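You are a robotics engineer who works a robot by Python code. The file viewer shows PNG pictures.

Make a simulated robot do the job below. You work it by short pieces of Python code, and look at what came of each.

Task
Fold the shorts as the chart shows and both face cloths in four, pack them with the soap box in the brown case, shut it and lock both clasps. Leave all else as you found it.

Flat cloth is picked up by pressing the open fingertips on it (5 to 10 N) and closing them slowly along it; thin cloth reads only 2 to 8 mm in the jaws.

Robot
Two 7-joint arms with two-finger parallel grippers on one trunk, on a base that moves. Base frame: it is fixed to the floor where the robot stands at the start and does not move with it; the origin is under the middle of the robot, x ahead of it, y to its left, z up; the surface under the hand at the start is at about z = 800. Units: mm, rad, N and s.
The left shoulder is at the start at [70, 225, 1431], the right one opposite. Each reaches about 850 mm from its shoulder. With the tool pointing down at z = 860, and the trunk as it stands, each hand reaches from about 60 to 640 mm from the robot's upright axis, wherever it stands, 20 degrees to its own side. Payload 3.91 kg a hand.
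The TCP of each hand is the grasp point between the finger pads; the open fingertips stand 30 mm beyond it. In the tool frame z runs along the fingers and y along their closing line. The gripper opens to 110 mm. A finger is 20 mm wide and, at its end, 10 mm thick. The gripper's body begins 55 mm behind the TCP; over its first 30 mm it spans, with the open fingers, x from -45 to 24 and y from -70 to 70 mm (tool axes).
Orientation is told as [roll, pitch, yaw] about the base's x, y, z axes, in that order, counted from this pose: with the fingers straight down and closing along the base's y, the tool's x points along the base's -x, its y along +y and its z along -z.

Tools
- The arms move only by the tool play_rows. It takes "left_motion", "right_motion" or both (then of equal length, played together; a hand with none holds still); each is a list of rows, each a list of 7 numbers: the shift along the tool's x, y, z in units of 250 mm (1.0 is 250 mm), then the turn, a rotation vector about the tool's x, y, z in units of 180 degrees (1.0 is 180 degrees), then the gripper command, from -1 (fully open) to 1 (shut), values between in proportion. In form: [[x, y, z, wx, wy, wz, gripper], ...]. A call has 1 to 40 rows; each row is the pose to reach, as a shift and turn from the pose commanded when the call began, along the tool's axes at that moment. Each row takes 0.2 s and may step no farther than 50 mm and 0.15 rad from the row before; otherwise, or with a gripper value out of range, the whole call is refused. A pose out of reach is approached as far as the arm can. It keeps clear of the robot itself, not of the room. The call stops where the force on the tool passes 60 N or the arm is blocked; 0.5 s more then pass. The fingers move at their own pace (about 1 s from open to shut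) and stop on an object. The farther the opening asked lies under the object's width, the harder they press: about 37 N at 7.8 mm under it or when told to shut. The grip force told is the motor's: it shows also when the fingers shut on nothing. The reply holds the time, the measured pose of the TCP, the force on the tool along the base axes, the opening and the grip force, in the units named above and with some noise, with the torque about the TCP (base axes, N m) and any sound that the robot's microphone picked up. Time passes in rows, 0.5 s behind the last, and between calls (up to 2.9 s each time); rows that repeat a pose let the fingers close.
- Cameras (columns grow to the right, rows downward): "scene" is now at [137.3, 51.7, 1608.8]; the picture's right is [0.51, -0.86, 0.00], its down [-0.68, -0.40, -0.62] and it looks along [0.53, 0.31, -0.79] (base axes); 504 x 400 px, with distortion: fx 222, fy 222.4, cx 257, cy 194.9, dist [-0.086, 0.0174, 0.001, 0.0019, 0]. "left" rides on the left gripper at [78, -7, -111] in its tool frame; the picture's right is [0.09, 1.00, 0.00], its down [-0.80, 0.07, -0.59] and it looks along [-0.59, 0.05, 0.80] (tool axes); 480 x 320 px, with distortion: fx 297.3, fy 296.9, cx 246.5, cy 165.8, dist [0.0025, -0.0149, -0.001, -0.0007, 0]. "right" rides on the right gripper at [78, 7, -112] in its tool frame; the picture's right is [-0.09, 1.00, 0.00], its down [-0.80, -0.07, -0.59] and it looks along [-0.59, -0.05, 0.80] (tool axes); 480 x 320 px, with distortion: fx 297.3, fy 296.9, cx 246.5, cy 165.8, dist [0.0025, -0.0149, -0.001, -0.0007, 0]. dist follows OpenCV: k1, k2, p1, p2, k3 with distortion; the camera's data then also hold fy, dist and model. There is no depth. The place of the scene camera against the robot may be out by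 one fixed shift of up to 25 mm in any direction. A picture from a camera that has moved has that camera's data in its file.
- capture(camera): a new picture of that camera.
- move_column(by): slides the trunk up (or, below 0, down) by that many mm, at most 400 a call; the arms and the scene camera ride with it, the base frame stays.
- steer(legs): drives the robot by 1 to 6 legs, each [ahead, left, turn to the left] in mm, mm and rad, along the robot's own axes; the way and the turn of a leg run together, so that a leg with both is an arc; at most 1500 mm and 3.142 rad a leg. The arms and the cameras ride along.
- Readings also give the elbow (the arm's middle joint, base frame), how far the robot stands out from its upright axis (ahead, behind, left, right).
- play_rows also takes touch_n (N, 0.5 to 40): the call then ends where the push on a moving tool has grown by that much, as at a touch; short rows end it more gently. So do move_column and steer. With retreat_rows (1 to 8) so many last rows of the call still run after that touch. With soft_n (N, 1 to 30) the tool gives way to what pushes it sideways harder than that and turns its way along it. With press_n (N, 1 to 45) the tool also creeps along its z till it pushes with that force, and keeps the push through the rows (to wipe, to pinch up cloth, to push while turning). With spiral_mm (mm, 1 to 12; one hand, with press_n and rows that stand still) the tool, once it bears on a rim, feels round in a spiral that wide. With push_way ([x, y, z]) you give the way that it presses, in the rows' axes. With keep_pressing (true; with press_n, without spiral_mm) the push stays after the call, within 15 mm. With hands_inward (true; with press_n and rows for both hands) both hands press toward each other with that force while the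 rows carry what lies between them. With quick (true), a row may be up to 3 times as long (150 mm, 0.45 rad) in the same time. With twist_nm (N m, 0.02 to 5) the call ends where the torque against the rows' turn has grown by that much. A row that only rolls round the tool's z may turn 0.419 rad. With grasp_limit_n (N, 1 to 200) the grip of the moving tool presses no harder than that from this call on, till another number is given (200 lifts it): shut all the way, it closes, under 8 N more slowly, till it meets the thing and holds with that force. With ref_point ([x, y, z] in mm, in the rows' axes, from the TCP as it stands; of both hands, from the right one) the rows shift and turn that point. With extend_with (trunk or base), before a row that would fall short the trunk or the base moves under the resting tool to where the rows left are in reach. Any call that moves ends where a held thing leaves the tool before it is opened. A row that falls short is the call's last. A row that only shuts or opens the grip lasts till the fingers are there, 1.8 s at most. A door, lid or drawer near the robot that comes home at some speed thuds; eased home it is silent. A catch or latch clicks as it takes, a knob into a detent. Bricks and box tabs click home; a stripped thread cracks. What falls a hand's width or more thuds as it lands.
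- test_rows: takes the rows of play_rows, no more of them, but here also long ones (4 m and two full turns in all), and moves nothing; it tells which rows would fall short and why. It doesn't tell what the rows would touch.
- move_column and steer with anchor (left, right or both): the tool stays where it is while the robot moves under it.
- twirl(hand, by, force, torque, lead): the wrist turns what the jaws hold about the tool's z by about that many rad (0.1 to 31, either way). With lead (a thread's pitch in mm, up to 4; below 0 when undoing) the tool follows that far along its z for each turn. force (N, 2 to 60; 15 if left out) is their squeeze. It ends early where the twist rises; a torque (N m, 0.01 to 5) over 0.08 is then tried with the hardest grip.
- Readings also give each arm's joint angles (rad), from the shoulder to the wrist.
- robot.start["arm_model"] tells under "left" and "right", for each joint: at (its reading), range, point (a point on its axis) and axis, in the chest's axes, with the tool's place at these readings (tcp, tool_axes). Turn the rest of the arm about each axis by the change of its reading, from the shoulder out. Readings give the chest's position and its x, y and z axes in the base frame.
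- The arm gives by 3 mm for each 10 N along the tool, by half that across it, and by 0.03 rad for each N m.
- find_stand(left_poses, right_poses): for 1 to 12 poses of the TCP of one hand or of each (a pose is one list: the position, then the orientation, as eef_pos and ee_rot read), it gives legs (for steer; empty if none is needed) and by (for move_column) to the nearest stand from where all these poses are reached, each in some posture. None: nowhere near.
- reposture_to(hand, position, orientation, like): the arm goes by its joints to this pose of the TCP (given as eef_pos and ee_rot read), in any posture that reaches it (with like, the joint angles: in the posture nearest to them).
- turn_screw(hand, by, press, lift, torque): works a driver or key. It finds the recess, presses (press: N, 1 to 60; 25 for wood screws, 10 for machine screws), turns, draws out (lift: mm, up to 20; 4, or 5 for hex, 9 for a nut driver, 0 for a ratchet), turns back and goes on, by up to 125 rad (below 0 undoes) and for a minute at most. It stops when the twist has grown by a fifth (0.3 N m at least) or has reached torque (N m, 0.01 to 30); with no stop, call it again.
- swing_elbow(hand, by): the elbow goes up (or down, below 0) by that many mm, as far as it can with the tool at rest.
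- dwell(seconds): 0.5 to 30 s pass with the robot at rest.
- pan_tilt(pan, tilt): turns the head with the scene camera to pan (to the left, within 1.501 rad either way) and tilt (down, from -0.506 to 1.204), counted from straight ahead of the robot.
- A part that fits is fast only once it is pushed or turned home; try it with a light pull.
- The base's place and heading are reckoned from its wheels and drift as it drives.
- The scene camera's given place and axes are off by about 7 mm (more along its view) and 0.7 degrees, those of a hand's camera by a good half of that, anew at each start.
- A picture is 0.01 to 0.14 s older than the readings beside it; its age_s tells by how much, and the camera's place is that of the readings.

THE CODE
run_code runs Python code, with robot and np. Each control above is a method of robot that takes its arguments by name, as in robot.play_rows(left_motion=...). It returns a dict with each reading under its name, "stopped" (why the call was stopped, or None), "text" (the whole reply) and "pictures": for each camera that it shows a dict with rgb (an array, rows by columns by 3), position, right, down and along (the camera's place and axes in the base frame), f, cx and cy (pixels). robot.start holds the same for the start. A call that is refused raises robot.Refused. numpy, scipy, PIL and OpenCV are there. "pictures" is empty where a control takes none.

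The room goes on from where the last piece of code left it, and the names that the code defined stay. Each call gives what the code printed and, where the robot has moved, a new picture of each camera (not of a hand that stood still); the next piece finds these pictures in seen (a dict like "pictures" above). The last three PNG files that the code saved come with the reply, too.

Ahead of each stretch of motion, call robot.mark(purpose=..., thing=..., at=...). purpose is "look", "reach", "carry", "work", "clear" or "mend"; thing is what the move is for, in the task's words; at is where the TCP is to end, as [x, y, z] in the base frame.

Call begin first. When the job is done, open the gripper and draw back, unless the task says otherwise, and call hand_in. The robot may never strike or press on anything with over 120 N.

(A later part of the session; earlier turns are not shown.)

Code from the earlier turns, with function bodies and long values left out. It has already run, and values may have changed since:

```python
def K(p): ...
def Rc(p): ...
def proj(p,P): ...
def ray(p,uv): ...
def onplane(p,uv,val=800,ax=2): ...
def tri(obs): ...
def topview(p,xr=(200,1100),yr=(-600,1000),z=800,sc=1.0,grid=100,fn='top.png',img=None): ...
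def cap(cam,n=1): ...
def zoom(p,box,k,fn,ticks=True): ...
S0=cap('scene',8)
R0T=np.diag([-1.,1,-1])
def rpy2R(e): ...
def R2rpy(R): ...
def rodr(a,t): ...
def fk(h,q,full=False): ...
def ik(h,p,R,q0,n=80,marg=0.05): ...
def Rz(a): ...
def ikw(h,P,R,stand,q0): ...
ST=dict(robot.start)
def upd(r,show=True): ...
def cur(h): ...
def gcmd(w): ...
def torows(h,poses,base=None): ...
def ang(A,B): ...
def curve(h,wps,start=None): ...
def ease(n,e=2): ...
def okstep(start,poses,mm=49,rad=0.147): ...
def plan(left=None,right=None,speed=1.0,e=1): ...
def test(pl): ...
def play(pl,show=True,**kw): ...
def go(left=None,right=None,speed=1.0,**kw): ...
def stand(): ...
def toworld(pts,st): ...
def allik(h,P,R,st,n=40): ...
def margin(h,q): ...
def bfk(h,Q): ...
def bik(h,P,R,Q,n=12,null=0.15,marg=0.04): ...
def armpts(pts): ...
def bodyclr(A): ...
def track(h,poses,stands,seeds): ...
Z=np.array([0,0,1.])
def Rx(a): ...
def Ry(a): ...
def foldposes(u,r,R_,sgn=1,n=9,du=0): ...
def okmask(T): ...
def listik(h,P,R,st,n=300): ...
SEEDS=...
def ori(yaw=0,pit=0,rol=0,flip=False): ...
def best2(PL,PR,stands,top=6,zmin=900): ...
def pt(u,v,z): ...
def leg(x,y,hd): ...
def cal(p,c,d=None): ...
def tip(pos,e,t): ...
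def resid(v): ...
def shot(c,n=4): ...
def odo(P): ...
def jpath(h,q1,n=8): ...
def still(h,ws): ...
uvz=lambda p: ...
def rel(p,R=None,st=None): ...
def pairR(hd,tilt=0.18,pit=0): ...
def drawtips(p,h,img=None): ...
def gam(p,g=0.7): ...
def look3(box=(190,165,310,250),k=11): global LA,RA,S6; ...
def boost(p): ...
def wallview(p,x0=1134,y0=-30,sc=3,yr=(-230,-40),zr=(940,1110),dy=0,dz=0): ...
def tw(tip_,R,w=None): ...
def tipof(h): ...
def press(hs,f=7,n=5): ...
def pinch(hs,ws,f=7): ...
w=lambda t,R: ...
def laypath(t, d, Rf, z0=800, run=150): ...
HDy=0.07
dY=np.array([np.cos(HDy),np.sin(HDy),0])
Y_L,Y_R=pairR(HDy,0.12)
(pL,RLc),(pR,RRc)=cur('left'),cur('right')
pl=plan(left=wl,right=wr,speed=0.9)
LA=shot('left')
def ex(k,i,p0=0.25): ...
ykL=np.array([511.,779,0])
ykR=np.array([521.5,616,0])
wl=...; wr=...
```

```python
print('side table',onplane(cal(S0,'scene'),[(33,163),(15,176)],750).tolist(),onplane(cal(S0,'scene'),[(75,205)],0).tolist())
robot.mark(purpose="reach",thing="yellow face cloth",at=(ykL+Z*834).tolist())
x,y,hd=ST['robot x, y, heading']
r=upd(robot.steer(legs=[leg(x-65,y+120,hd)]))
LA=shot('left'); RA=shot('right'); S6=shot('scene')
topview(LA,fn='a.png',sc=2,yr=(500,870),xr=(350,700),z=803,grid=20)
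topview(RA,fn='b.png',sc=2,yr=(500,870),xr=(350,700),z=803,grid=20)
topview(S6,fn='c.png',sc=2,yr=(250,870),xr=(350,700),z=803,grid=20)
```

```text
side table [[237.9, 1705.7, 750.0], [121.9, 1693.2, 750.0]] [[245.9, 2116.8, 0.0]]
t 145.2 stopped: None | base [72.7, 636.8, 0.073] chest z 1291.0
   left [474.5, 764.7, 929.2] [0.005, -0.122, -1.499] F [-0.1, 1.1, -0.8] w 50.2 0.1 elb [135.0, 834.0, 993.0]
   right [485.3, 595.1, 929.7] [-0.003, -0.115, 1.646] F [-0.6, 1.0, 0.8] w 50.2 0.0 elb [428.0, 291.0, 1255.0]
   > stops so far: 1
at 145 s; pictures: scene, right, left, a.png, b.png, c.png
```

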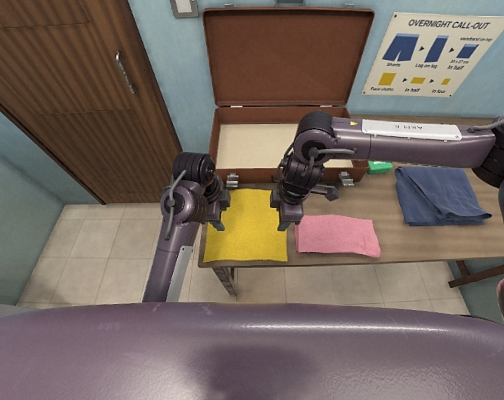

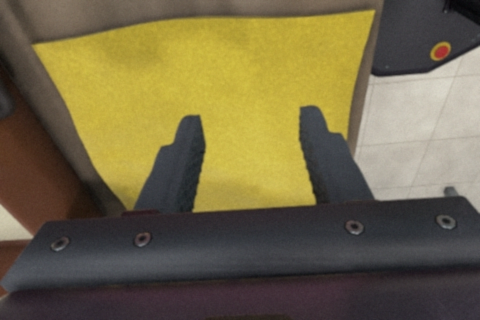

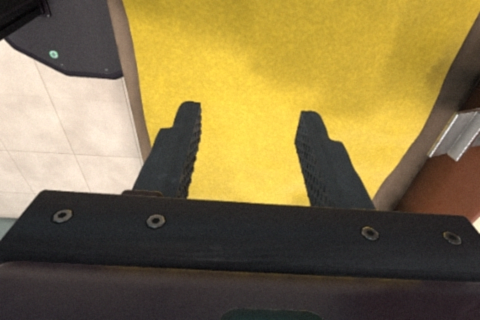

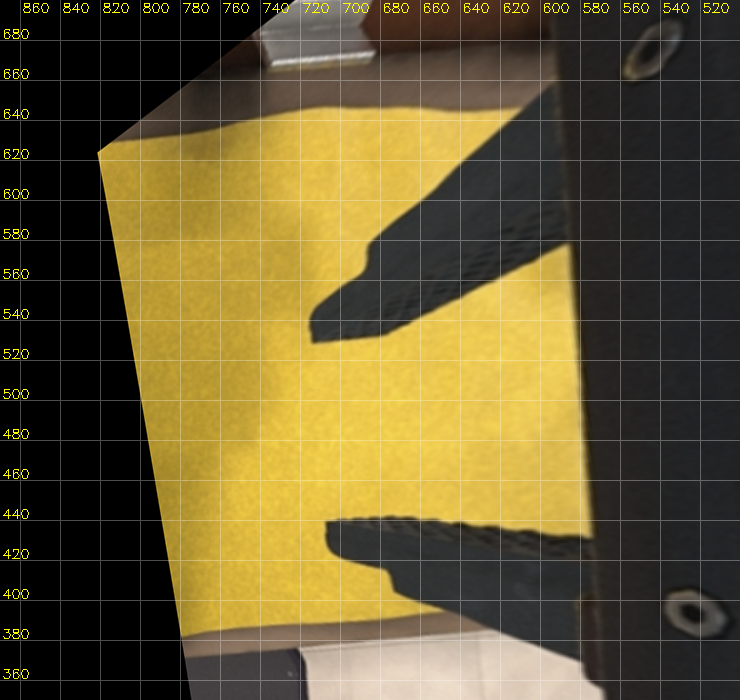

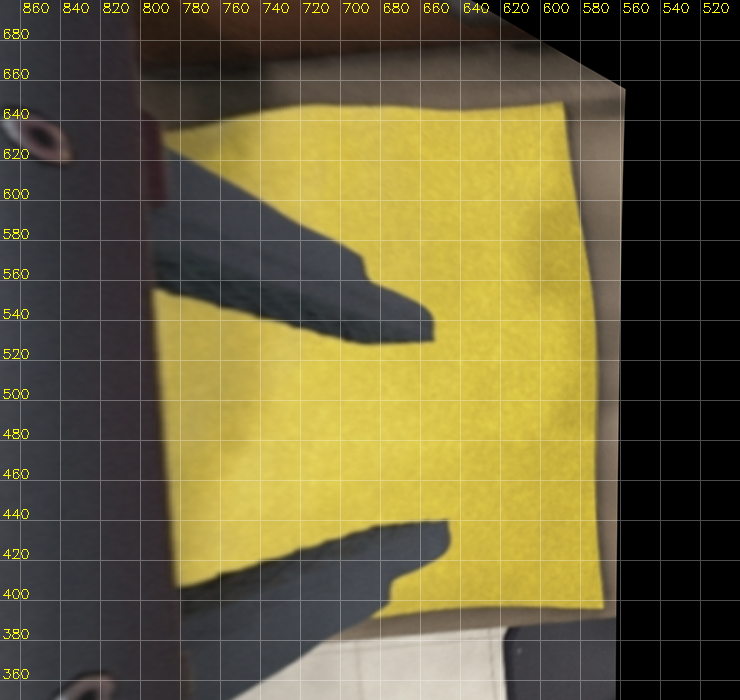

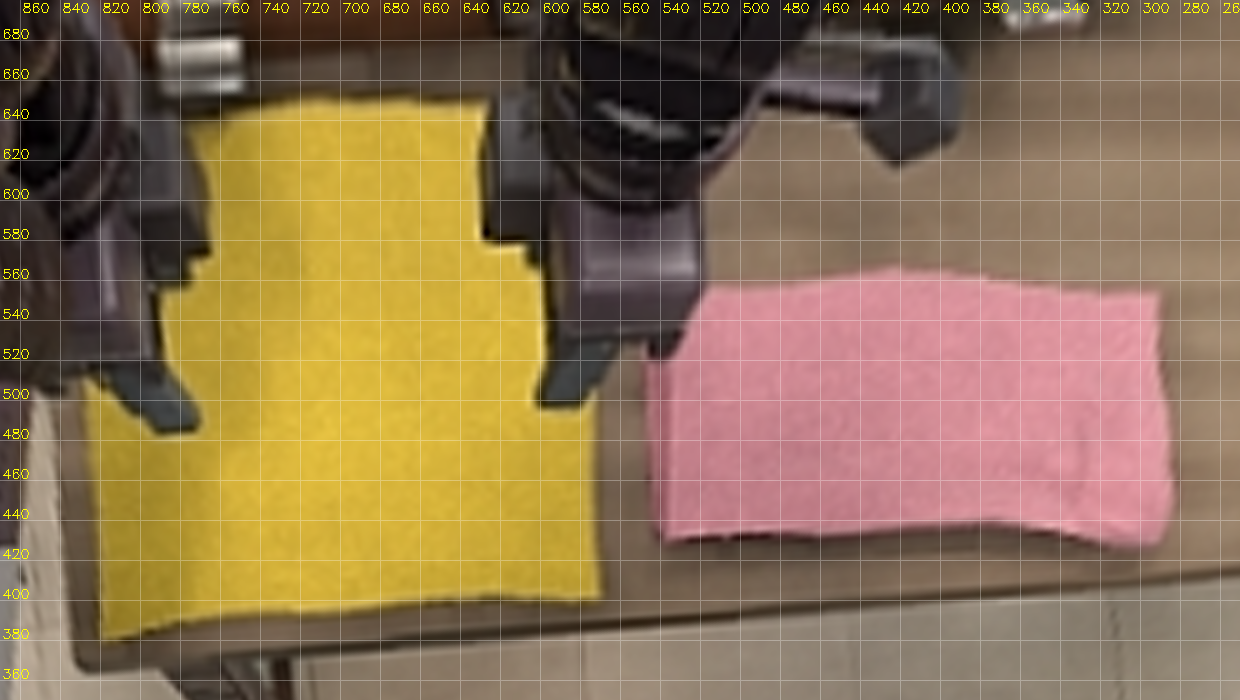

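```python
ykL=np.array([508.5,782,0]); ykR=np.array([521.5,617,0])
wl=[tw(ykL+[-5,-3,850],Y_L,50),tw(ykL+Z*804,Y_L,50)]; wr=[tw(ykR+[-5,-3,850],Y_R,50),tw(ykR+Z*804,Y_R,50)]
t=test(plan(left=wl+sum(ex(ykL,0,0.15),[]),right=wr+sum(ex(ykR,1,0.15),[])))
if 'every row' in t['text']:
    go(left=wl,right=wr,speed=0.6,show=False)
    r=press(['left','right'],7,5)
    if min(ST['left_force'][2],ST['right_force'][2])>4:
        r=pinch(['left','right'],[38,26,14,0])
        robot.mark(purpose="work",thing="yellow face cloth, in half",at=[410,775,847])
        go(left=ex(tipof('left'),0,0.15)[0],right=ex(tipof('right'),1,0.15)[0],speed=0.45)
```

```text
test(12 rows): every row is in reach
t 147.8 stopped: None | base [72.7, 636.9, 0.073] chest z 1291.2
   left [508.9, 785.0, 834.1] [0.004, -0.12, -1.501] F [-1.2, 2.3, 6.5] w 50.2 0.1 elb [146.0, 832.0, 994.0]
   right [522.4, 612.9, 833.8] [0.0, -0.122, 1.644] F [-0.1, 0.5, 6.9] w 50.1 0.0 elb [434.0, 332.0, 1207.0]
   > left joints allow a turn about the tool's z of: [0.698, -1.222]
   > right joints allow a turn about the tool's z of: [2.094, -4.363]
   > stops so far: 1
t 155.0 stopped: None | base [72.7, 636.9, 0.073] chest z 1291.1
   left [509.6, 784.2, 834.0] [0.002, -0.117, -1.499] F [-0.8, 0.4, 7.3] w 4.2 37.0 elb [147.0, 833.0, 993.0]
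   right [521.8, 613.6, 834.0] [-0.002, -0.117, 1.644] F [-0.3, 0.2, 6.7] w 5.8 6.6 elb [434.0, 333.0, 1206.0]
   > left joints allow a turn about the tool's z of: [0.698, -1.222]
   > right joints allow a turn about the tool's z of: [2.094, -4.363]
   > stops so far: 1
t 157.7 stopped: None | base [72.7, 636.9, 0.073] chest z 1291.6
   left [563.9, 788.5, 943.8] [0.145, -0.124, -1.518] F [-0.6, 0.3, -1.9] w 4.2 37.5 elb [195.0, 831.0, 1002.0]
   right [577.5, 615.9, 944.2] [-0.148, -0.124, 1.655] F [-0.9, 0.8, 1.1] w 5.4 5.7 elb [440.0, 317.0, 1261.0]
   > left joints allow a turn about the tool's z of: [0.175, -0.873]
   > right joints allow a turn about the tool's z of: [1.92, -4.538]
   > stops so far: 1
at 158 s; pictures: scene, right, left
```

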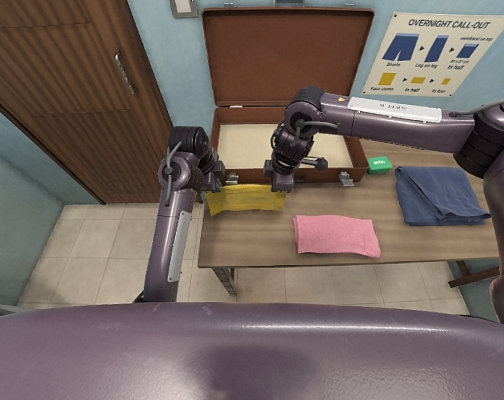

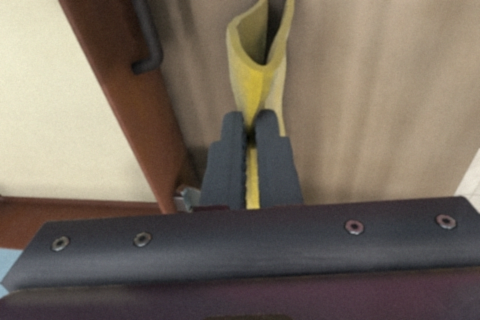

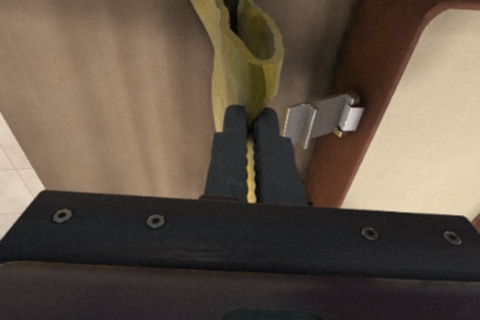

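```python
LD=shot('left',5); SD=shot('scene',5)
lp=lambda h,i:laypath(tipof(h),-dY,lambda a:pairR(HDy,0.12,-(0.15+0.75*a))[i],run=138)
pl=plan(left=lp('left',0),right=lp('right',1),speed=0.42); t=test(pl)
if 'every row' in t['text']:
    play(pl); LA=shot('left',2); RA=shot('right',2); zoom(gam(LA),(100,0,420,220),3,'a.png'); zoom(gam(RA),(60,0,380,220),3,'b.png')
```

```text
test(9 rows): every row is in reach
t 162.6 stopped: None | base [72.7, 636.9, 0.073] chest z 1291.9
   left [413.8, 778.8, 846.8] [0.604, -0.098, -1.569] F [0.0, 1.1, -0.6] w 4.2 36.7 elb [13.0, 996.0, 1043.9]
   right [427.0, 605.4, 846.9] [-0.602, -0.099, 1.707] F [-0.7, 1.5, 1.3] w 5.4 5.1 elb [423.0, 305.0, 1204.0]
   > left joints allow a turn about the tool's z of: [4.014, -1.571]
   > right joints allow a turn about the tool's z of: [4.887, -4.887]
   > stops so far: 1
at 163 s; pictures: scene, right, left, a.png, b.png
```

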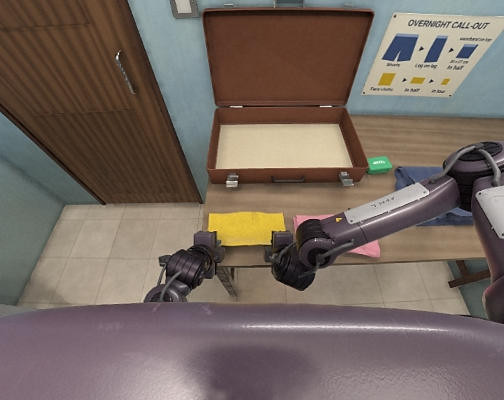

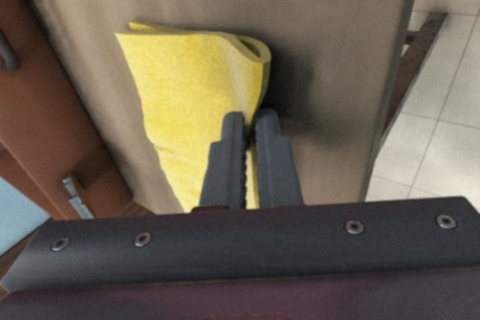

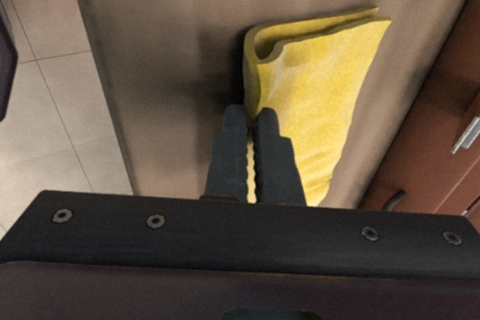

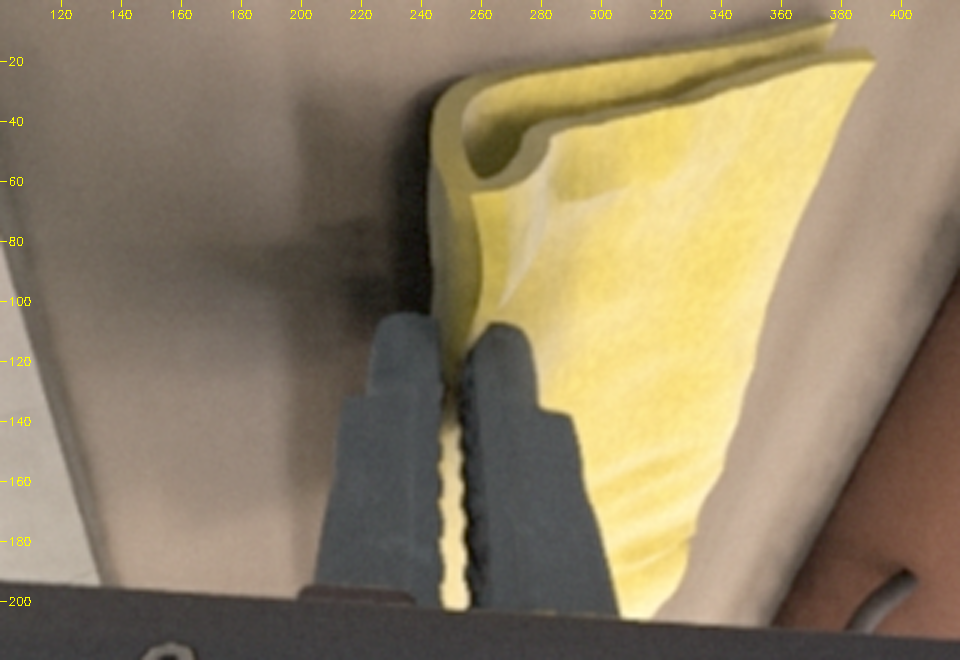

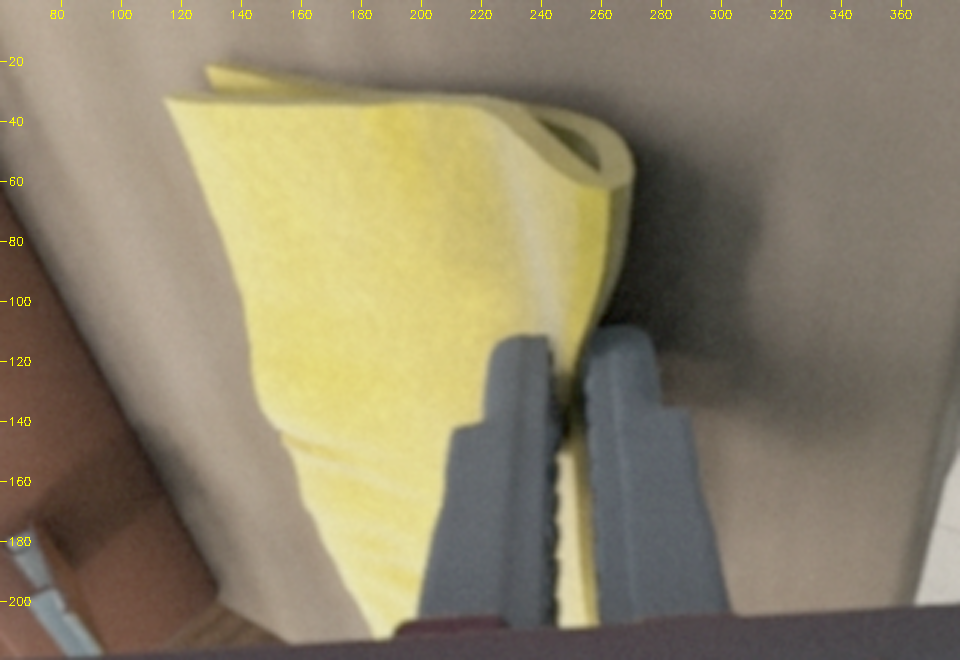

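```python
(pL,RLc),(pR,RRc)=cur('left'),cur('right')
robot.mark(purpose="reach",thing="both face cloths, middle of each strip",at=[468,697,900])
RY=ori(0.07); RP=ori(0.02)
wl=[(pL-RLc[:,2]*35,RLc,36),tw([445,760,880],Rz(0.07)@Ry(-0.35)@Rz(-1.1)@R0T,50),tw([468,697,885],RY,70)]
wr=[(pR-RRc[:,2]*35,RRc,36),tw([465,550,885],Rz(0.07)@Ry(-0.35)@Rz(1.1)@R0T,50),tw([492,415,885],RP,70)]
pl=plan(left=wl,right=wr,speed=1.0); t=test(pl)
if 'every row' in t['text']:
    play({'left':[(pL,RLc,36)],'right':[(pR,RRc,36)]},show=False)
    play(pl); print(ST['left_joint angles'],ST['right_joint angles'])
    LA=shot('left'); RA=shot('right'); S6=shot('scene')
    topview(LA,fn='a.png',sc=2.5,yr=(540,860),xr=(380,600),z=808,grid=20)
    topview(RA,fn='b.png',sc=2.5,yr=(260,580),xr=(380,600),z=808,grid=20)
    topview(S6,fn='c.png',sc=2,yr=(250,870),xr=(350,700),z=808,grid=20)
```

```text
test(14 rows): left hand would fall short: row 7, 8, 9, 10, 11, 12, 13, 14 (row 7: the arm would meet the robot's body; short by 5.0 mm and 0.07 rad; another posture of the arm reaches the last pose; with extend_with the robot looks for a place from which the rows are in reach)
at 163 s; pictures: scene
```

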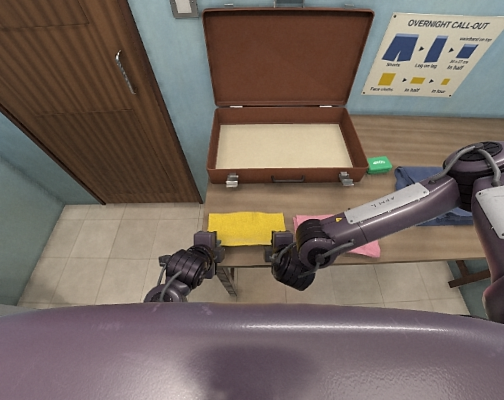

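```python
SE=shot('scene',6)
print('floor',onplane(SE,[(221,124.8),(339.3,123.5)],805).tolist(),'rim',onplane(SE,[(209,168),(365,166.5),(217,108.5),(345,107.5)],889).tolist())
zoom(SE,(195,90,395,200),7,'a.png')
CH=0.078; CU=np.array([np.cos(CH),np.sin(CH),0]); CV=np.array([-np.sin(CH),np.cos(CH),0]); CO=np.array([713.,309,0])
cs=lambda a,b,z:CO+CU*a+CV*b+Z*z
def layR(a,flip=False): return ori(CH,0,a,flip)
print(layR(0.6)[:,2])
for flip in(False,True):
  for h,a in(('left',238),('right',78)):
    ps=[tw(cs(a,500,1010),ori(CH,-0.2,0,flip)),tw(cs(a,505,925),layR(0.1,flip)),tw(cs(a,460,880),layR(0.3,flip)),tw(cs(a,400,832),layR(0.6,flip))]
    for st in((320,490,0.075,1290),(280,500,0.075,1290),(320,490,0.3,1290)):
        T=track(h,ps,[st],SEEDS); ok=T['err'][0].max(1)<1
        print(flip,h,st,[(T['q'][0,i,0].round(1).tolist(),T['q'][0,i,-1].round(1).tolist(),round(T['marg'][0,i].min(),2)) for i in np.where(ok)[0]][:2])
```

```text
floor [[978.4, 858.7, 805.0], [1021.2, 335.2, 805.0]] rim [[665.4, 835.6, 889.0], [705.7, 316.7, 889.0], [979.8, 863.8, 889.0], [1021.2, 335.6, 889.0]]
[-0.04399747  0.5629257  -0.82533561]
False left (320, 490, 0.075, 1290) [([0.6, 0.1, 0.0, 1.5, 0.3, -1.9, -0.3], [0.8, -0.0, -0.8, 0.7, 0.3, -1.7, 0.2], np.float64(0.08)), ([0.6, -0.0, 0.3, 1.5, -0.4, -1.9, 0.2], [0.8, 0.0, -0.7, 0.7, -0.2, -1.7, 0.7], np.float64(0.07))]
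False left (280, 500, 0.075, 1290) []
False left (320, 490, 0.3, 1290) []
False right (320, 490, 0.075, 1290) []
False right (280, 500, 0.075, 1290) []
False right (320, 490, 0.3, 1290) []
True left (320, 490, 0.075, 1290) [([0.7, -0.1, 0.4, 1.5, -0.7, -2.0, -2.8], [0.8, 0.0, -0.7, 0.7, -0.5, -1.7, -2.2], np.float64(0.04)), ([0.6, 0.2, -0.1, 1.5, 0.6, -2.0, 2.6], [0.9, -0.1, -0.8, 0.5, 0.8, -1.6, 2.9], np.float64(0.06))]
True left (280, 500, 0.075, 1290) []
True left (320, 490, 0.3, 1290) []
True right (320, 490, 0.075, 1290) []
True right (280, 500, 0.075, 1290) []
True right (320, 490, 0.3, 1290) []
at 163 s; pictures: a.png
```

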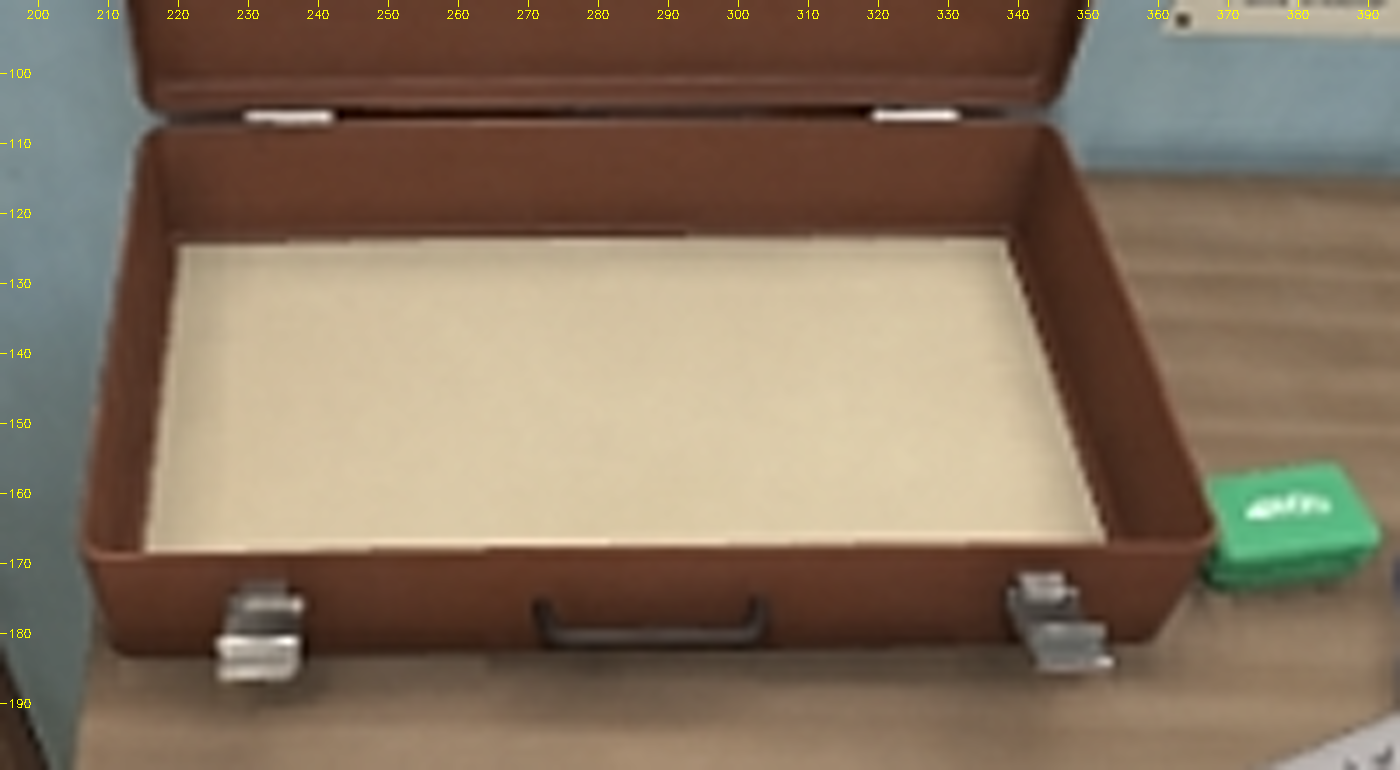

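```python
CO=np.array([709.,312,0]); CH=0.08; CU=np.array([np.cos(CH),np.sin(CH),0]); CV=np.array([-np.sin(CH),np.cos(CH),0])
stands=np.array([(x,y,hd,z) for x in(260,300,340) for y in(440,500) for hd in(-0.2,0.08,0.3,0.5) for z in(1230,1290)])
def layps(a,pit,roll,flip=False):
    return [tw(cs(a,495,1010),ori(CH,pit-0.1,roll*0.5,flip)),tw(cs(a,505,925),ori(CH,pit,roll*0.5,flip)),tw(cs(a,460,880),ori(CH,pit,roll*0.7,flip)),tw(cs(a,400,832),ori(CH,pit,roll,flip))]
for h,a in(('left',238),('right',78),('left',78),('right',238)):
    for pit in(0,-0.2):
        T=track(h,layps(a,pit,0.35),stands,SEEDS); ok=(T['err'].max(2)<1)&(T['clr'].min(2)>45)
        sc=np.where(ok,T['marg'].min(2),0); up=T['q'][:,:,0,5]>-1.2
        b=sc.max(1); o=np.argsort(-b)[:6]
        print(h,a,pit,[(stands[i].tolist(),round(float(b[i]),2),'up' if up[i,sc[i].argmax()] else 'dn') for i in o if b[i]>0])
```

```text
left 238 0 [([340.0, 500.0, 0.08, 1290.0], 0.21, 'up'), ([340.0, 440.0, 0.08, 1290.0], 0.21, 'up'), ([260.0, 440.0, 0.08, 1290.0], 0.18, 'dn'), ([340.0, 500.0, 0.08, 1230.0], 0.18, 'up'), ([340.0, 440.0, 0.08, 1230.0], 0.16, 'up'), ([300.0, 440.0, 0.08, 1230.0], 0.16, 'up')]
left 238 -0.2 [([340.0, 440.0, 0.3, 1290.0], 0.33, 'up'), ([300.0, 440.0, 0.3, 1290.0], 0.32, 'dn'), ([300.0, 440.0, 0.08, 1290.0], 0.3, 'up'), ([260.0, 440.0, 0.08, 1290.0], 0.3, 'dn'), ([300.0, 500.0, 0.08, 1290.0], 0.28, 'up'), ([340.0, 440.0, 0.08, 1290.0], 0.28, 'up')]
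right 78 0 [([340.0, 500.0, 0.5, 1230.0], 0.15, 'up'), ([340.0, 440.0, 0.5, 1230.0], 0.12, 'up'), ([300.0, 440.0, 0.5, 1230.0], 0.11, 'up'), ([300.0, 500.0, 0.5, 1230.0], 0.1, 'up'), ([340.0, 440.0, 0.5, 1290.0], 0.09, 'up'), ([340.0, 500.0, 0.5, 1290.0], 0.09, 'up')]
right 78 -0.2 [([340.0, 500.0, 0.5, 1230.0], 0.19, 'up'), ([340.0, 500.0, 0.5, 1290.0], 0.12, 'up'), ([300.0, 500.0, 0.5, 1230.0], 0.11, 'up'), ([300.0, 440.0, 0.5, 1230.0], 0.11, 'up'), ([340.0, 440.0, 0.5, 1230.0], 0.1, 'up'), ([260.0, 440.0, 0.5, 1230.0], 0.1, 'up')]
left 78 0 [([300.0, 440.0, 0.3, 1290.0], 0.24, 'up'), ([260.0, 440.0, 0.3, 1290.0], 0.23, 'up'), ([340.0, 440.0, 0.5, 1290.0], 0.23, 'up'), ([340.0, 440.0, 0.3, 1290.0], 0.23, 'up'), ([340.0, 440.0, 0.5, 1230.0], 0.23, 'up'), ([300.0, 440.0, 0.3, 1230.0], 0.22, 'up')]
left 78 -0.2 [([260.0, 440.0, 0.3, 1290.0], 0.28, 'up'), ([300.0, 440.0, 0.5, 1290.0], 0.28, 'up'), ([340.0, 440.0, 0.5, 1290.0], 0.26, 'up'), ([300.0, 440.0, 0.3, 1290.0], 0.26, 'up'), ([260.0, 440.0, 0.5, 1230.0], 0.26, 'up'), ([300.0, 440.0, 0.5, 1230.0], 0.26, 'up')]
right 238 0 [([300.0, 500.0, 0.5, 1290.0], 0.14, 'dn'), ([340.0, 500.0, 0.5, 1230.0], 0.13, 'up'), ([340.0, 500.0, 0.5, 1290.0], 0.09, 'up'), ([300.0, 500.0, 0.5, 1230.0], 0.09, 'dn')]
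right 238 -0.2 [([300.0, 500.0, 0.5, 1290.0], 0.2, 'dn'), ([260.0, 500.0, 0.5, 1290.0], 0.2, 'dn'), ([260.0, 500.0, 0.5, 1230.0], 0.19, 'dn'), ([300.0, 500.0, 0.5, 1230.0], 0.18, 'up'), ([340.0, 500.0, 0.5, 1290.0], 0.17, 'dn'), ([340.0, 500.0, 0.5, 1230.0], 0.12, 'dn')]
at 163 s; pictures: none, as the robot has not moved
```

```python
stands=np.array([(x,y,hd,z) for x in(300,330) for y in(440,490) for hd in(0.3,0.4,0.5) for z in(1290,)])
for h,a,fl in(('left',238,False),('right',78,True)):
    T=track(h,layps(a,-0.15,0.35,fl),stands,SEEDS); ok=(T['err'].max(2)<1)&(T['clr'].min(2)>45)
    print(h,np.where(ok,T['marg'].min(2),0).max(1).round(2))
(pL,RLc),(pR,RRc)=cur('left'),cur('right')
RP=ori(0.02,0,0,True)
wl=[(pL-RLc[:,2]*35,RLc,36),tw([440,790,875],RLc,55),tw([470,790,905],RLc,70)]
wr=[(pR-RRc[:,2]*35,RRc,36),tw([470,560,890],Rz(0.07)@Ry(-0.35)@Rz(2.0)@R0T,50),tw([492,415,885],RP,70)]
pl=plan(left=wl,right=wr,speed=1.0); t=test(pl)
P=tw([468,700,885],RY)[0]
q,e,er=ikw('left',P,RY,stand(),[1.4,0.8,-1.7,1.9,-1.25,-0.2,2.5]); print(q.round(2),e,er); jpath('left',q)
```

```text
left [0.28 0.   0.   0.23 0.   0.   0.22 0.26 0.   0.19 0.18 0.  ]
right [0.   0.   0.16 0.04 0.2  0.34 0.   0.04 0.15 0.04 0.18 0.32]
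test(13 rows): every row is in reach
[ 1.36  0.37 -1.7   1.75 -1.4  -0.23  2.94] 0.04317924421803857 0.0001535024749536956
[415. 774. 849.] cam [352. 882. 930.] elb [  17.  991. 1044.] [ 0.61 -0.09 -1.57]
[463. 674. 893.] cam [387. 799. 921.] elb [  81.  988. 1023.] [ 0.68 -0.49 -1.53]
[471. 586. 932.] cam [399. 716. 921.] elb [ 150.  986. 1019.] [ 0.55 -0.84 -1.46]
[452. 526. 951.] cam [383. 656. 928.] elb [ 218.  984. 1032.] [ 0.09 -0.99 -1.15]
[425. 506. 943.] cam [354. 637. 938.] elb [ 281.  982. 1062.] [-0.37 -0.84 -0.81]
[413. 532. 919.] cam [335. 653. 959.] elb [ 334.  980. 1107.] [-0.49 -0.49 -0.63]
[429. 601. 901.] cam [338. 678. 992.] elb [ 376.  977. 1164.] [-0.34 -0.13 -0.38]
[468. 700. 915.] cam [ 368.  693. 1026.] elb [ 401.  973. 1231.] [-0.   -0.    0.07]
at 163 s; pictures: scene
```

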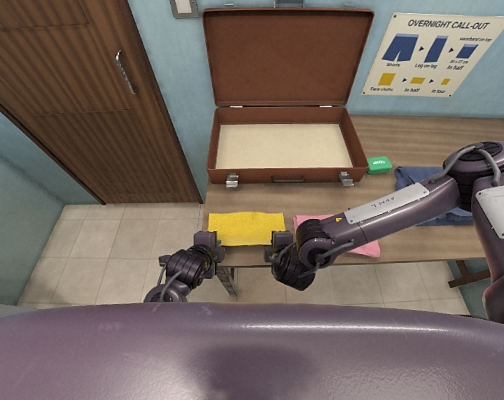

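```python
for sy in(60,110,160):
    sh=np.array([0,-sy,0.])
    wl=[(pL-RLc[:,2]*35,RLc,36),tw([445,790,880],Rz(0.07)@Ry(-0.35)@Rz(-1.1)@R0T,50),tw(np.array([468,697,885])-sh,ori(0.07,-0.1),70),tw(np.array([468,697,806])-sh,RY,70),tw(np.array([490,697,1000])-sh,ori(0.07,-0.4),70)]
    wr=[(pR-RRc[:,2]*35,RRc,36),tw([470,590,890],Rz(0.07)@Ry(-0.35)@Rz(2.0)@R0T,50),tw(np.array([492,415,885])-sh,RP,70),tw(np.array([492,415,806])-sh,RP,70),tw(np.array([515,415,1000])-sh,ori(0.02,-0.3,0,True),70)]
    t=test(plan(left=wl,right=wr))
```

```text
test(36 rows): left hand would fall short: row 15, 16, 17, 18, 19, 20, 21, 22, 23, 24, 25, 26, 27, 28, 29, 30, 31, 32, 33, 34, 35, 36 (row 15: the arm would meet the robot's body; short by 4.0 mm and 0.07 rad; another posture of the arm reaches the last pose; with extend_with the robot looks for a place from which the rows are in reach)
test(36 rows): left hand would fall short: row 16, 17, 18, 19, 20, 21, 22, 23, 24, 25, 26, 27, 28, 29, 30, 31, 32, 33, 34, 35, 36 (row 16: the arm would meet the robot's body; short by 4.0 mm and 0.105 rad; the last pose is in reach with the trunk moved by -50.0 mm; with extend_with the robot looks for a place from which the rows are in reach)
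test(36 rows): left hand would fall short: row 16, 17, 18, 19, 20, 21, 22, 23, 24, 25, 26, 27, 28, 29, 30, 31, 32, 33, 34, 35, 36 (row 16: the arm would meet the robot's body; short by 3.0 mm and 0.035 rad; another posture of the arm reaches the last pose; with extend_with the robot looks for a place from which the rows are in reach)
at 163 s; pictures: scene
```

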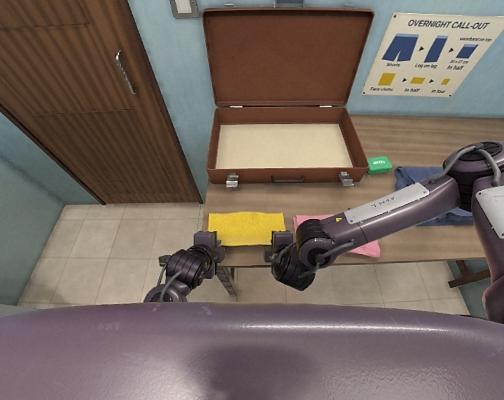

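```python
wl=[(pL-RLc[:,2]*35,RLc,36),tw([440,790,875],RLc,55),tw([470,780,905],RLc,70)]
wr=[(pR-RRc[:,2]*35,RRc,36),tw([470,560,890],Rz(0.07)@Ry(-0.35)@Rz(2.0)@R0T,50),tw([492,415,885],RP,70)]
pl=plan(left=wl,right=wr,speed=1.0)
play({'left':[(pL,RLc,36)],'right':[(pR,RRc,36)]},show=False)
play(pl); print(ST['left_joint angles'],ST['right_joint angles'])
listik('left',*cur('left'),stand(),n=150)
```

```text
t 167.7 stopped: None | base [72.7, 636.9, 0.073] chest z 1291.8
   left [452.3, 781.3, 930.0] [0.609, -0.098, -1.569] F [-1.9, 3.2, -0.2] w 68.5 0.0 elb [43.0, 988.0, 1028.0]
   right [492.2, 414.5, 915.5] [0.0, 0.002, -3.124] F [0.2, 1.1, 1.0] w 70.4 0.0 elb [348.0, 186.0, 1279.0]
   > left joints allow a turn about the tool's z of: [4.538, -1.571]
   > right joints allow a turn about the tool's z of: [3.665, -2.443]
   > stops so far: 1
[-0.335, 0.463, -0.543, 2.313, 0.29, -1.218, -1.185] [1.534, 1.028, -1.918, 1.969, -1.225, -0.164, -0.599]
[-0.45  0.14 -0.48  2.3   0.62 -1.17 -1.79] elbow [  14.  890. 1016.] marg 0.21 clr 20
[-0.47  0.03 -0.46  2.3   0.7  -1.14 -1.98] elbow [   9.  855. 1017.] marg 0.22 clr 3
[-0.43  0.21 -0.49  2.3   0.55 -1.18 -1.67] elbow [  18.  910. 1017.] marg 0.21 clr 31
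[-0.47  0.02 -0.46  2.29  0.7  -1.14 -1.99] elbow [   9.  852. 1017.] marg 0.22 clr 1
[-0.43  0.22 -0.49  2.3   0.54 -1.18 -1.65] elbow [  19.  913. 1017.] marg 0.21 clr 33
[-0.48 -0.01 -0.45  2.29  0.72 -1.13 -2.03] elbow [   8.  843. 1018.] marg 0.22 clr 0
[-0.42  0.25 -0.49  2.3   0.51 -1.19 -1.59] elbow [  21.  922. 1018.] marg 0.21 clr 38
[-0.49 -0.06 -0.44  2.29  0.74 -1.12 -2.1 ] elbow [   7.  829. 1020.] marg 0.22 clr 0
[-0.41  0.31 -0.5   2.31  0.44 -1.2  -1.47] elbow [  25.  939. 1020.] marg 0.21 clr 45
[-0.51 -0.15 -0.42  2.29  0.76 -1.1  -2.22] elbow [   5.  801. 1025.] marg 0.22 clr 0
[-0.38  0.41 -0.5   2.31  0.29 -1.21 -1.25] elbow [  35.  968. 1026.] marg 0.20 clr 54
[-0.34  0.49 -0.49  2.31  0.14 -1.21 -1.04] elbow [  45.  990. 1033.] marg 0.20 clr 66
[-0.3   0.56 -0.49  2.32 -0.03 -1.22 -0.82] elbow [  58. 1011. 1040.] marg 0.20 clr 80
[-0.55 -0.34 -0.37  2.29  0.78 -1.05 -2.43] elbow [   7.  747. 1043.] marg 0.06 clr 0
[-0.25  0.62 -0.5   2.31 -0.16 -1.21 -0.64] elbow [  71. 1028. 1047.] marg 0.20 clr 92
[-0.56 -0.38 -0.36  2.29  0.78 -1.04 -2.47] elbow [   8.  737. 1048.] marg 0.02 clr 0
[-0.22  0.66 -0.51  2.31 -0.25 -1.21 -0.52] elbow [  80. 1037. 1052.] marg 0.20 clr 99
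[-0.11  0.75 -0.57  2.31 -0.44 -1.2  -0.24] elbow [ 107. 1060. 1066.] marg 0.21 clr 115
[-0.01  0.81 -0.64  2.3  -0.55 -1.18 -0.06] elbow [ 127. 1074. 1077.] marg 0.21 clr 116
[ 0.15  0.88 -0.77  2.3  -0.65 -1.16  0.15] elbow [ 156. 1089. 1096.] marg 0.22 clr 116
[ 0.34  0.94 -0.95  2.29 -0.72 -1.13  0.34] elbow [ 185. 1102. 1118.] marg 0.22 clr 116
[ 0.48  0.97 -1.09  2.29 -0.75 -1.11  0.46] elbow [ 205. 1107. 1134.] marg 0.22 clr 116
[ 0.75  0.99 -1.35  2.29 -0.78 -1.07  0.63] elbow [ 237. 1113. 1164.] marg 0.22 clr 116
[ 0.92  0.99 -1.53  2.29 -0.78 -1.05  0.73] elbow [ 257. 1113. 1184.] marg 0.22 clr 116
[ 1.25  0.93 -1.86  2.29 -0.76 -1.    0.91] elbow [ 295. 1105. 1227.] marg 0.22 clr 116
[ 1.41  0.87 -2.03  2.29 -0.74 -0.97  1.01] elbow [ 315. 1096. 1252.] marg 0.22 clr 116
[ 1.68  0.71 -2.3   2.3  -0.68 -0.92  1.21] elbow [ 351. 1065. 1305.] marg 0.22 clr 116
[ 1.79  0.6  -2.42  2.3  -0.63 -0.89  1.32] elbow [ 369. 1039. 1335.] marg 0.14 clr 116
[ 1.89  0.46 -2.54  2.3  -0.57 -0.86  1.45] elbow [ 384. 1004. 1365.] marg 0.03 clr 116
at 168 s; pictures: scene, right, left
```

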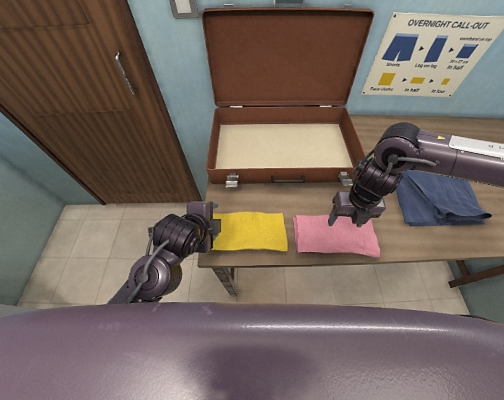

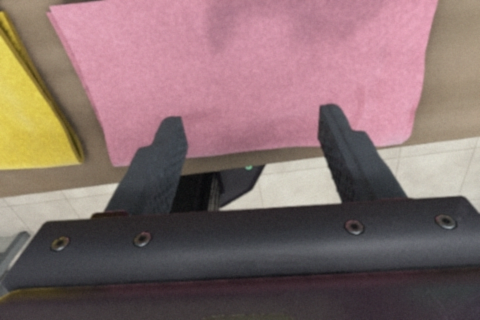

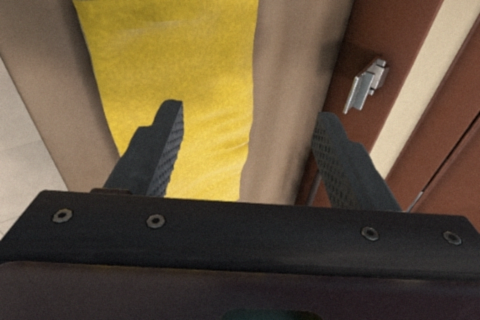

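```python
LE=shot('left',5)
r=upd(robot.swing_elbow(hand='left',by=230)); print(ST['left_joint angles'])
RA=shot('right'); S6=shot('scene')
topview(RA,fn='b.png',sc=2.5,yr=(260,580),xr=(380,600),z=808,grid=20)
topview(S6,fn='c.png',sc=2,yr=(250,870),xr=(350,700),z=808,grid=20)
wl=[tw([468,697,885],RY,70),tw([468,697,806],RY,70),tw([490,697,1000],ori(0.07,-0.25),70)]
t=test(plan(left=wl))
```

```text
t 170.6 stopped: None | base [72.7, 636.9, 0.073] chest z 1291.4
   left [452.1, 781.8, 929.5] [0.609, -0.098, -1.567] F [-1.3, 2.2, -0.6] w 68.5 0.0 elb [253.0, 1115.0, 1175.0]
   right [491.9, 415.3, 915.9] [0.0, 0.002, -3.124] F [0.3, 0.2, 0.8] w 70.4 0.0 elb [347.0, 186.0, 1279.0]
   > left hand out of reach, approached as far as the arm can: row 1
   > stops so far: 1
[0.883, 0.967, -1.475, 2.292, -0.815, -1.072, 0.735]
test(35 rows): left hand would fall short: row 33, 34, 35 (row 33: joint 5, 7 at its end (1 is at the shoulder); short by 20.0 mm and 0.017 rad; another posture of the arm reaches the last pose; with extend_with the robot looks for a place from which the rows are in reach)
at 171 s; pictures: scene, b.png, c.png
```

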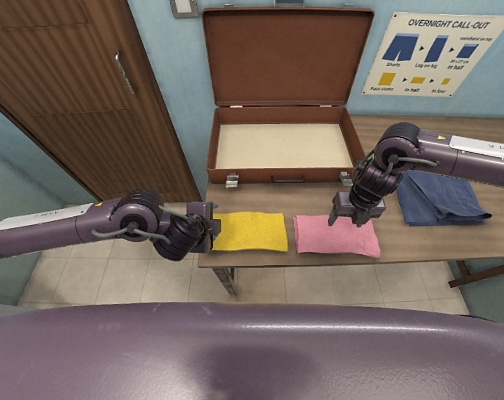

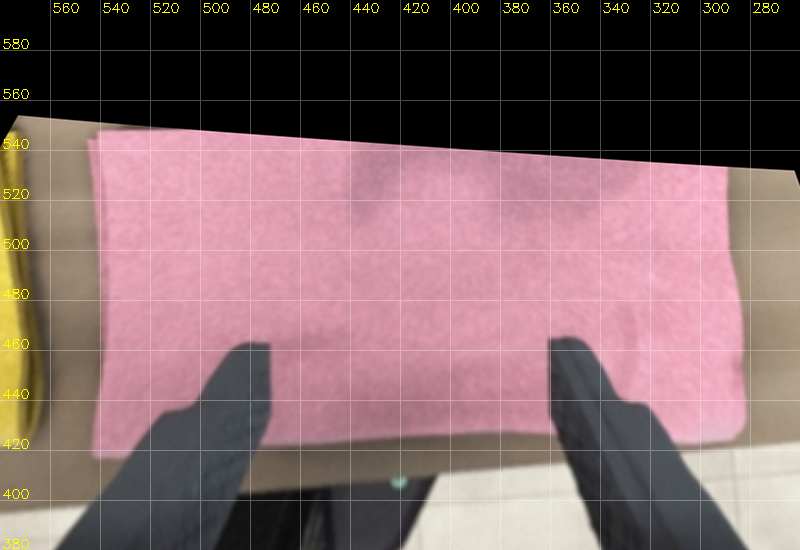

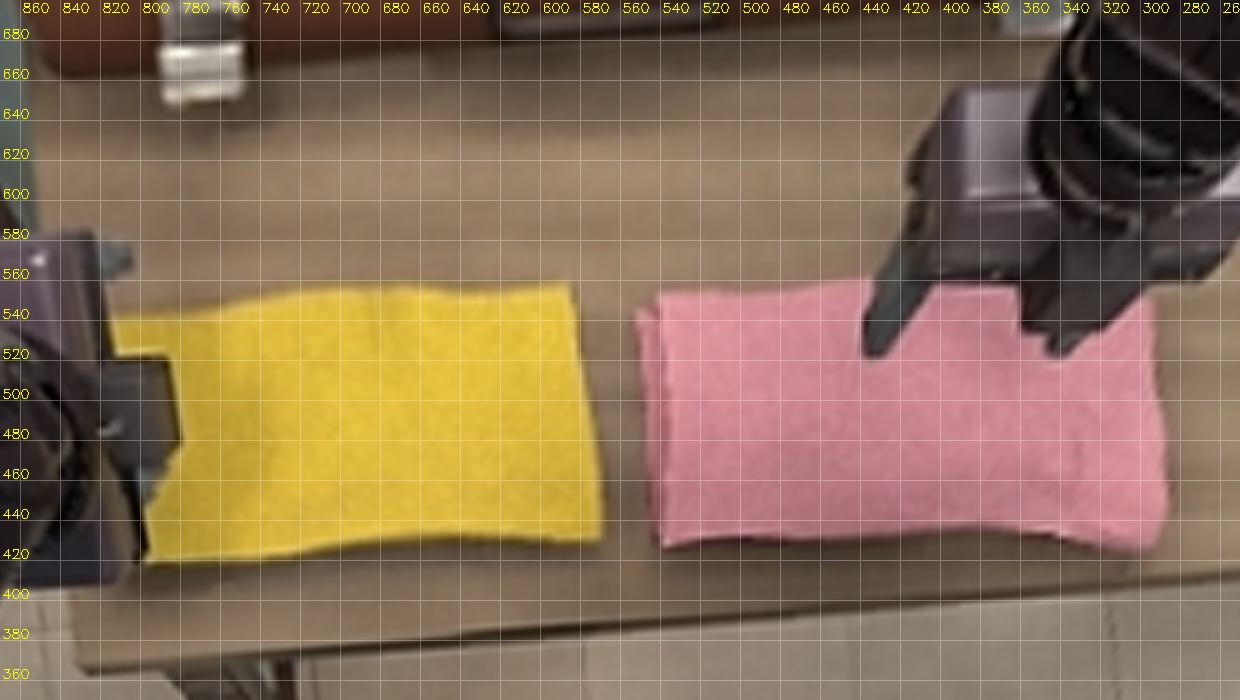

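```python
RY=ori(0.06)
go(left=[tw([488,701,880],RY,70)],speed=1.0)
LA=shot('left'); S6=shot('scene')
topview(LA,fn='a.png',sc=2.5,yr=(540,860),xr=(380,600),z=808,grid=20)
topview(S6,fn='c.png',sc=2,yr=(250,870),xr=(350,700),z=808,grid=20); print(ST['left_joint angles'])
```

```text
t 174.5 stopped: None | base [72.7, 636.9, 0.073] chest z 1290.6
   left [487.9, 701.5, 909.6] [0.003, -0.002, 0.054] F [-0.5, 2.4, -0.2] w 68.5 0.0 elb [409.0, 964.0, 1260.0]
   right [492.4, 414.8, 916.0] [0.0, 0.002, -3.124] F [-0.4, 1.2, 0.4] w 70.4 0.1 elb [347.0, 186.0, 1279.0]
   > left joints allow a turn about the tool's z of: [6.283, -0.175]
   > stops so far: 1
[1.484, 0.312, -1.848, 1.693, -1.279, -0.126, 2.925]
at 174 s; pictures: scene, left, a.png, c.png
```

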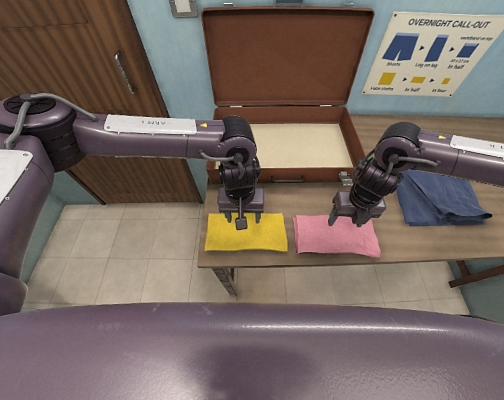

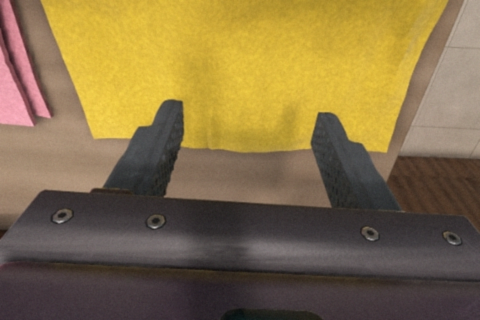

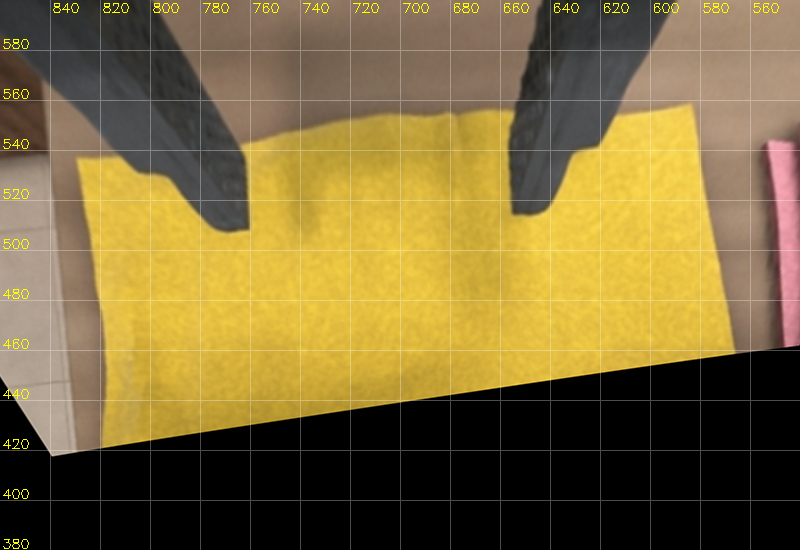

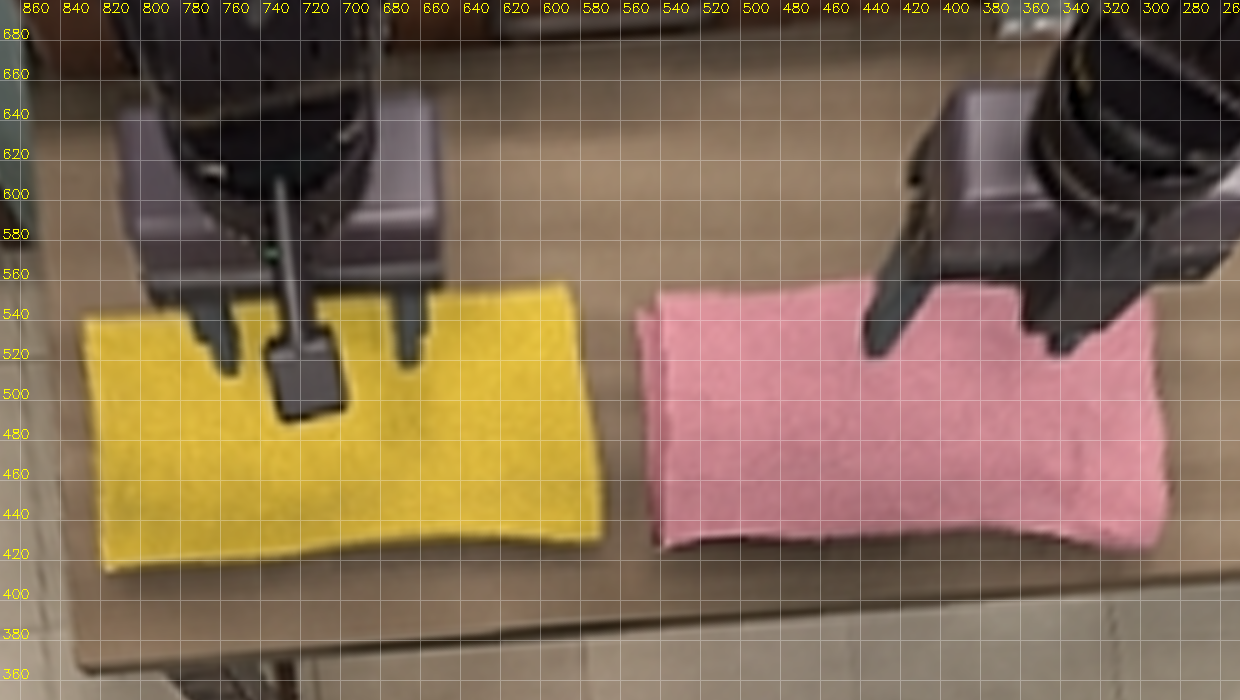

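```python
RY=ori(0.08); RP=ori(0.03,0,0,True)
robot.mark(purpose="reach",thing="both face cloths, middle of each strip",at=[491,697,836])
go(left=[tw([491,697,807],RY,70)],right=[tw([494,413,807],RP,70)],speed=0.5,show=False)
r=press(['left','right'],7,5)
if min(ST['left_force'][2],ST['right_force'][2])>4:
    r=pinch(['left','right'],[54,38,22,0])
    robot.mark(purpose="work",thing="both face cloths, in four",at=[500,700,950])
    go(left=[tw(tipof('left')+Z*60,RY,0)],right=[tw(tipof('right')+Z*60,RP,0)],speed=0.4)
    look3((190,150,400,280),6)
```

```text
t 176.9 stopped: None | base [72.7, 636.9, 0.073] chest z 1291.1
   left [490.9, 697.2, 836.9] [0.0, 0.003, 0.084] F [-0.5, 1.1, 6.9] w 68.5 0.2 elb [407.0, 946.0, 1218.0]
   right [493.8, 413.1, 836.8] [-0.004, 0.007, -3.107] F [0.2, -0.3, 6.1] w 70.2 0.1 elb [361.0, 201.0, 1248.0]
   > left joints allow a turn about the tool's z of: [6.283, -0.349]
   > right joints allow a turn about the tool's z of: [3.84, -2.443]
   > stops so far: 1
t 184.8 stopped: None | base [72.7, 636.9, 0.073] chest z 1291.1
   left [490.9, 697.1, 837.7] [0.0, 0.0, 0.082] F [1.5, 2.5, 6.1] w 9.3 30.3 elb [406.0, 947.0, 1217.0]
   right [494.3, 414.2, 836.2] [-0.002, 0.004, -3.107] F [-1.3, 2.5, 7.2] w 8.6 18.2 elb [362.0, 203.0, 1247.0]
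   > left joints allow a turn about the tool's z of: [6.283, -0.349]
   > right joints allow a turn about the tool's z of: [3.84, -2.443]
   > stops so far: 1
t 186.0 stopped: None | base [72.7, 636.9, 0.073] chest z 1291.0
   left [491.2, 697.3, 896.2] [0.0, 0.002, 0.082] F [-0.8, 2.4, -1.5] w 9.0 29.4 elb [408.0, 961.0, 1244.0]
   right [494.7, 412.7, 894.0] [0.002, -0.004, -3.115] F [0.0, 0.9, -0.2] w 8.5 17.1 elb [351.0, 190.0, 1269.0]
   > left joints allow a turn about the tool's z of: [6.283, -0.175]
   > right joints allow a turn about the tool's z of: [3.665, -2.443]
   > stops so far: 1
at 186 s; pictures: scene, right, left, a.png, b.png, c.png
```

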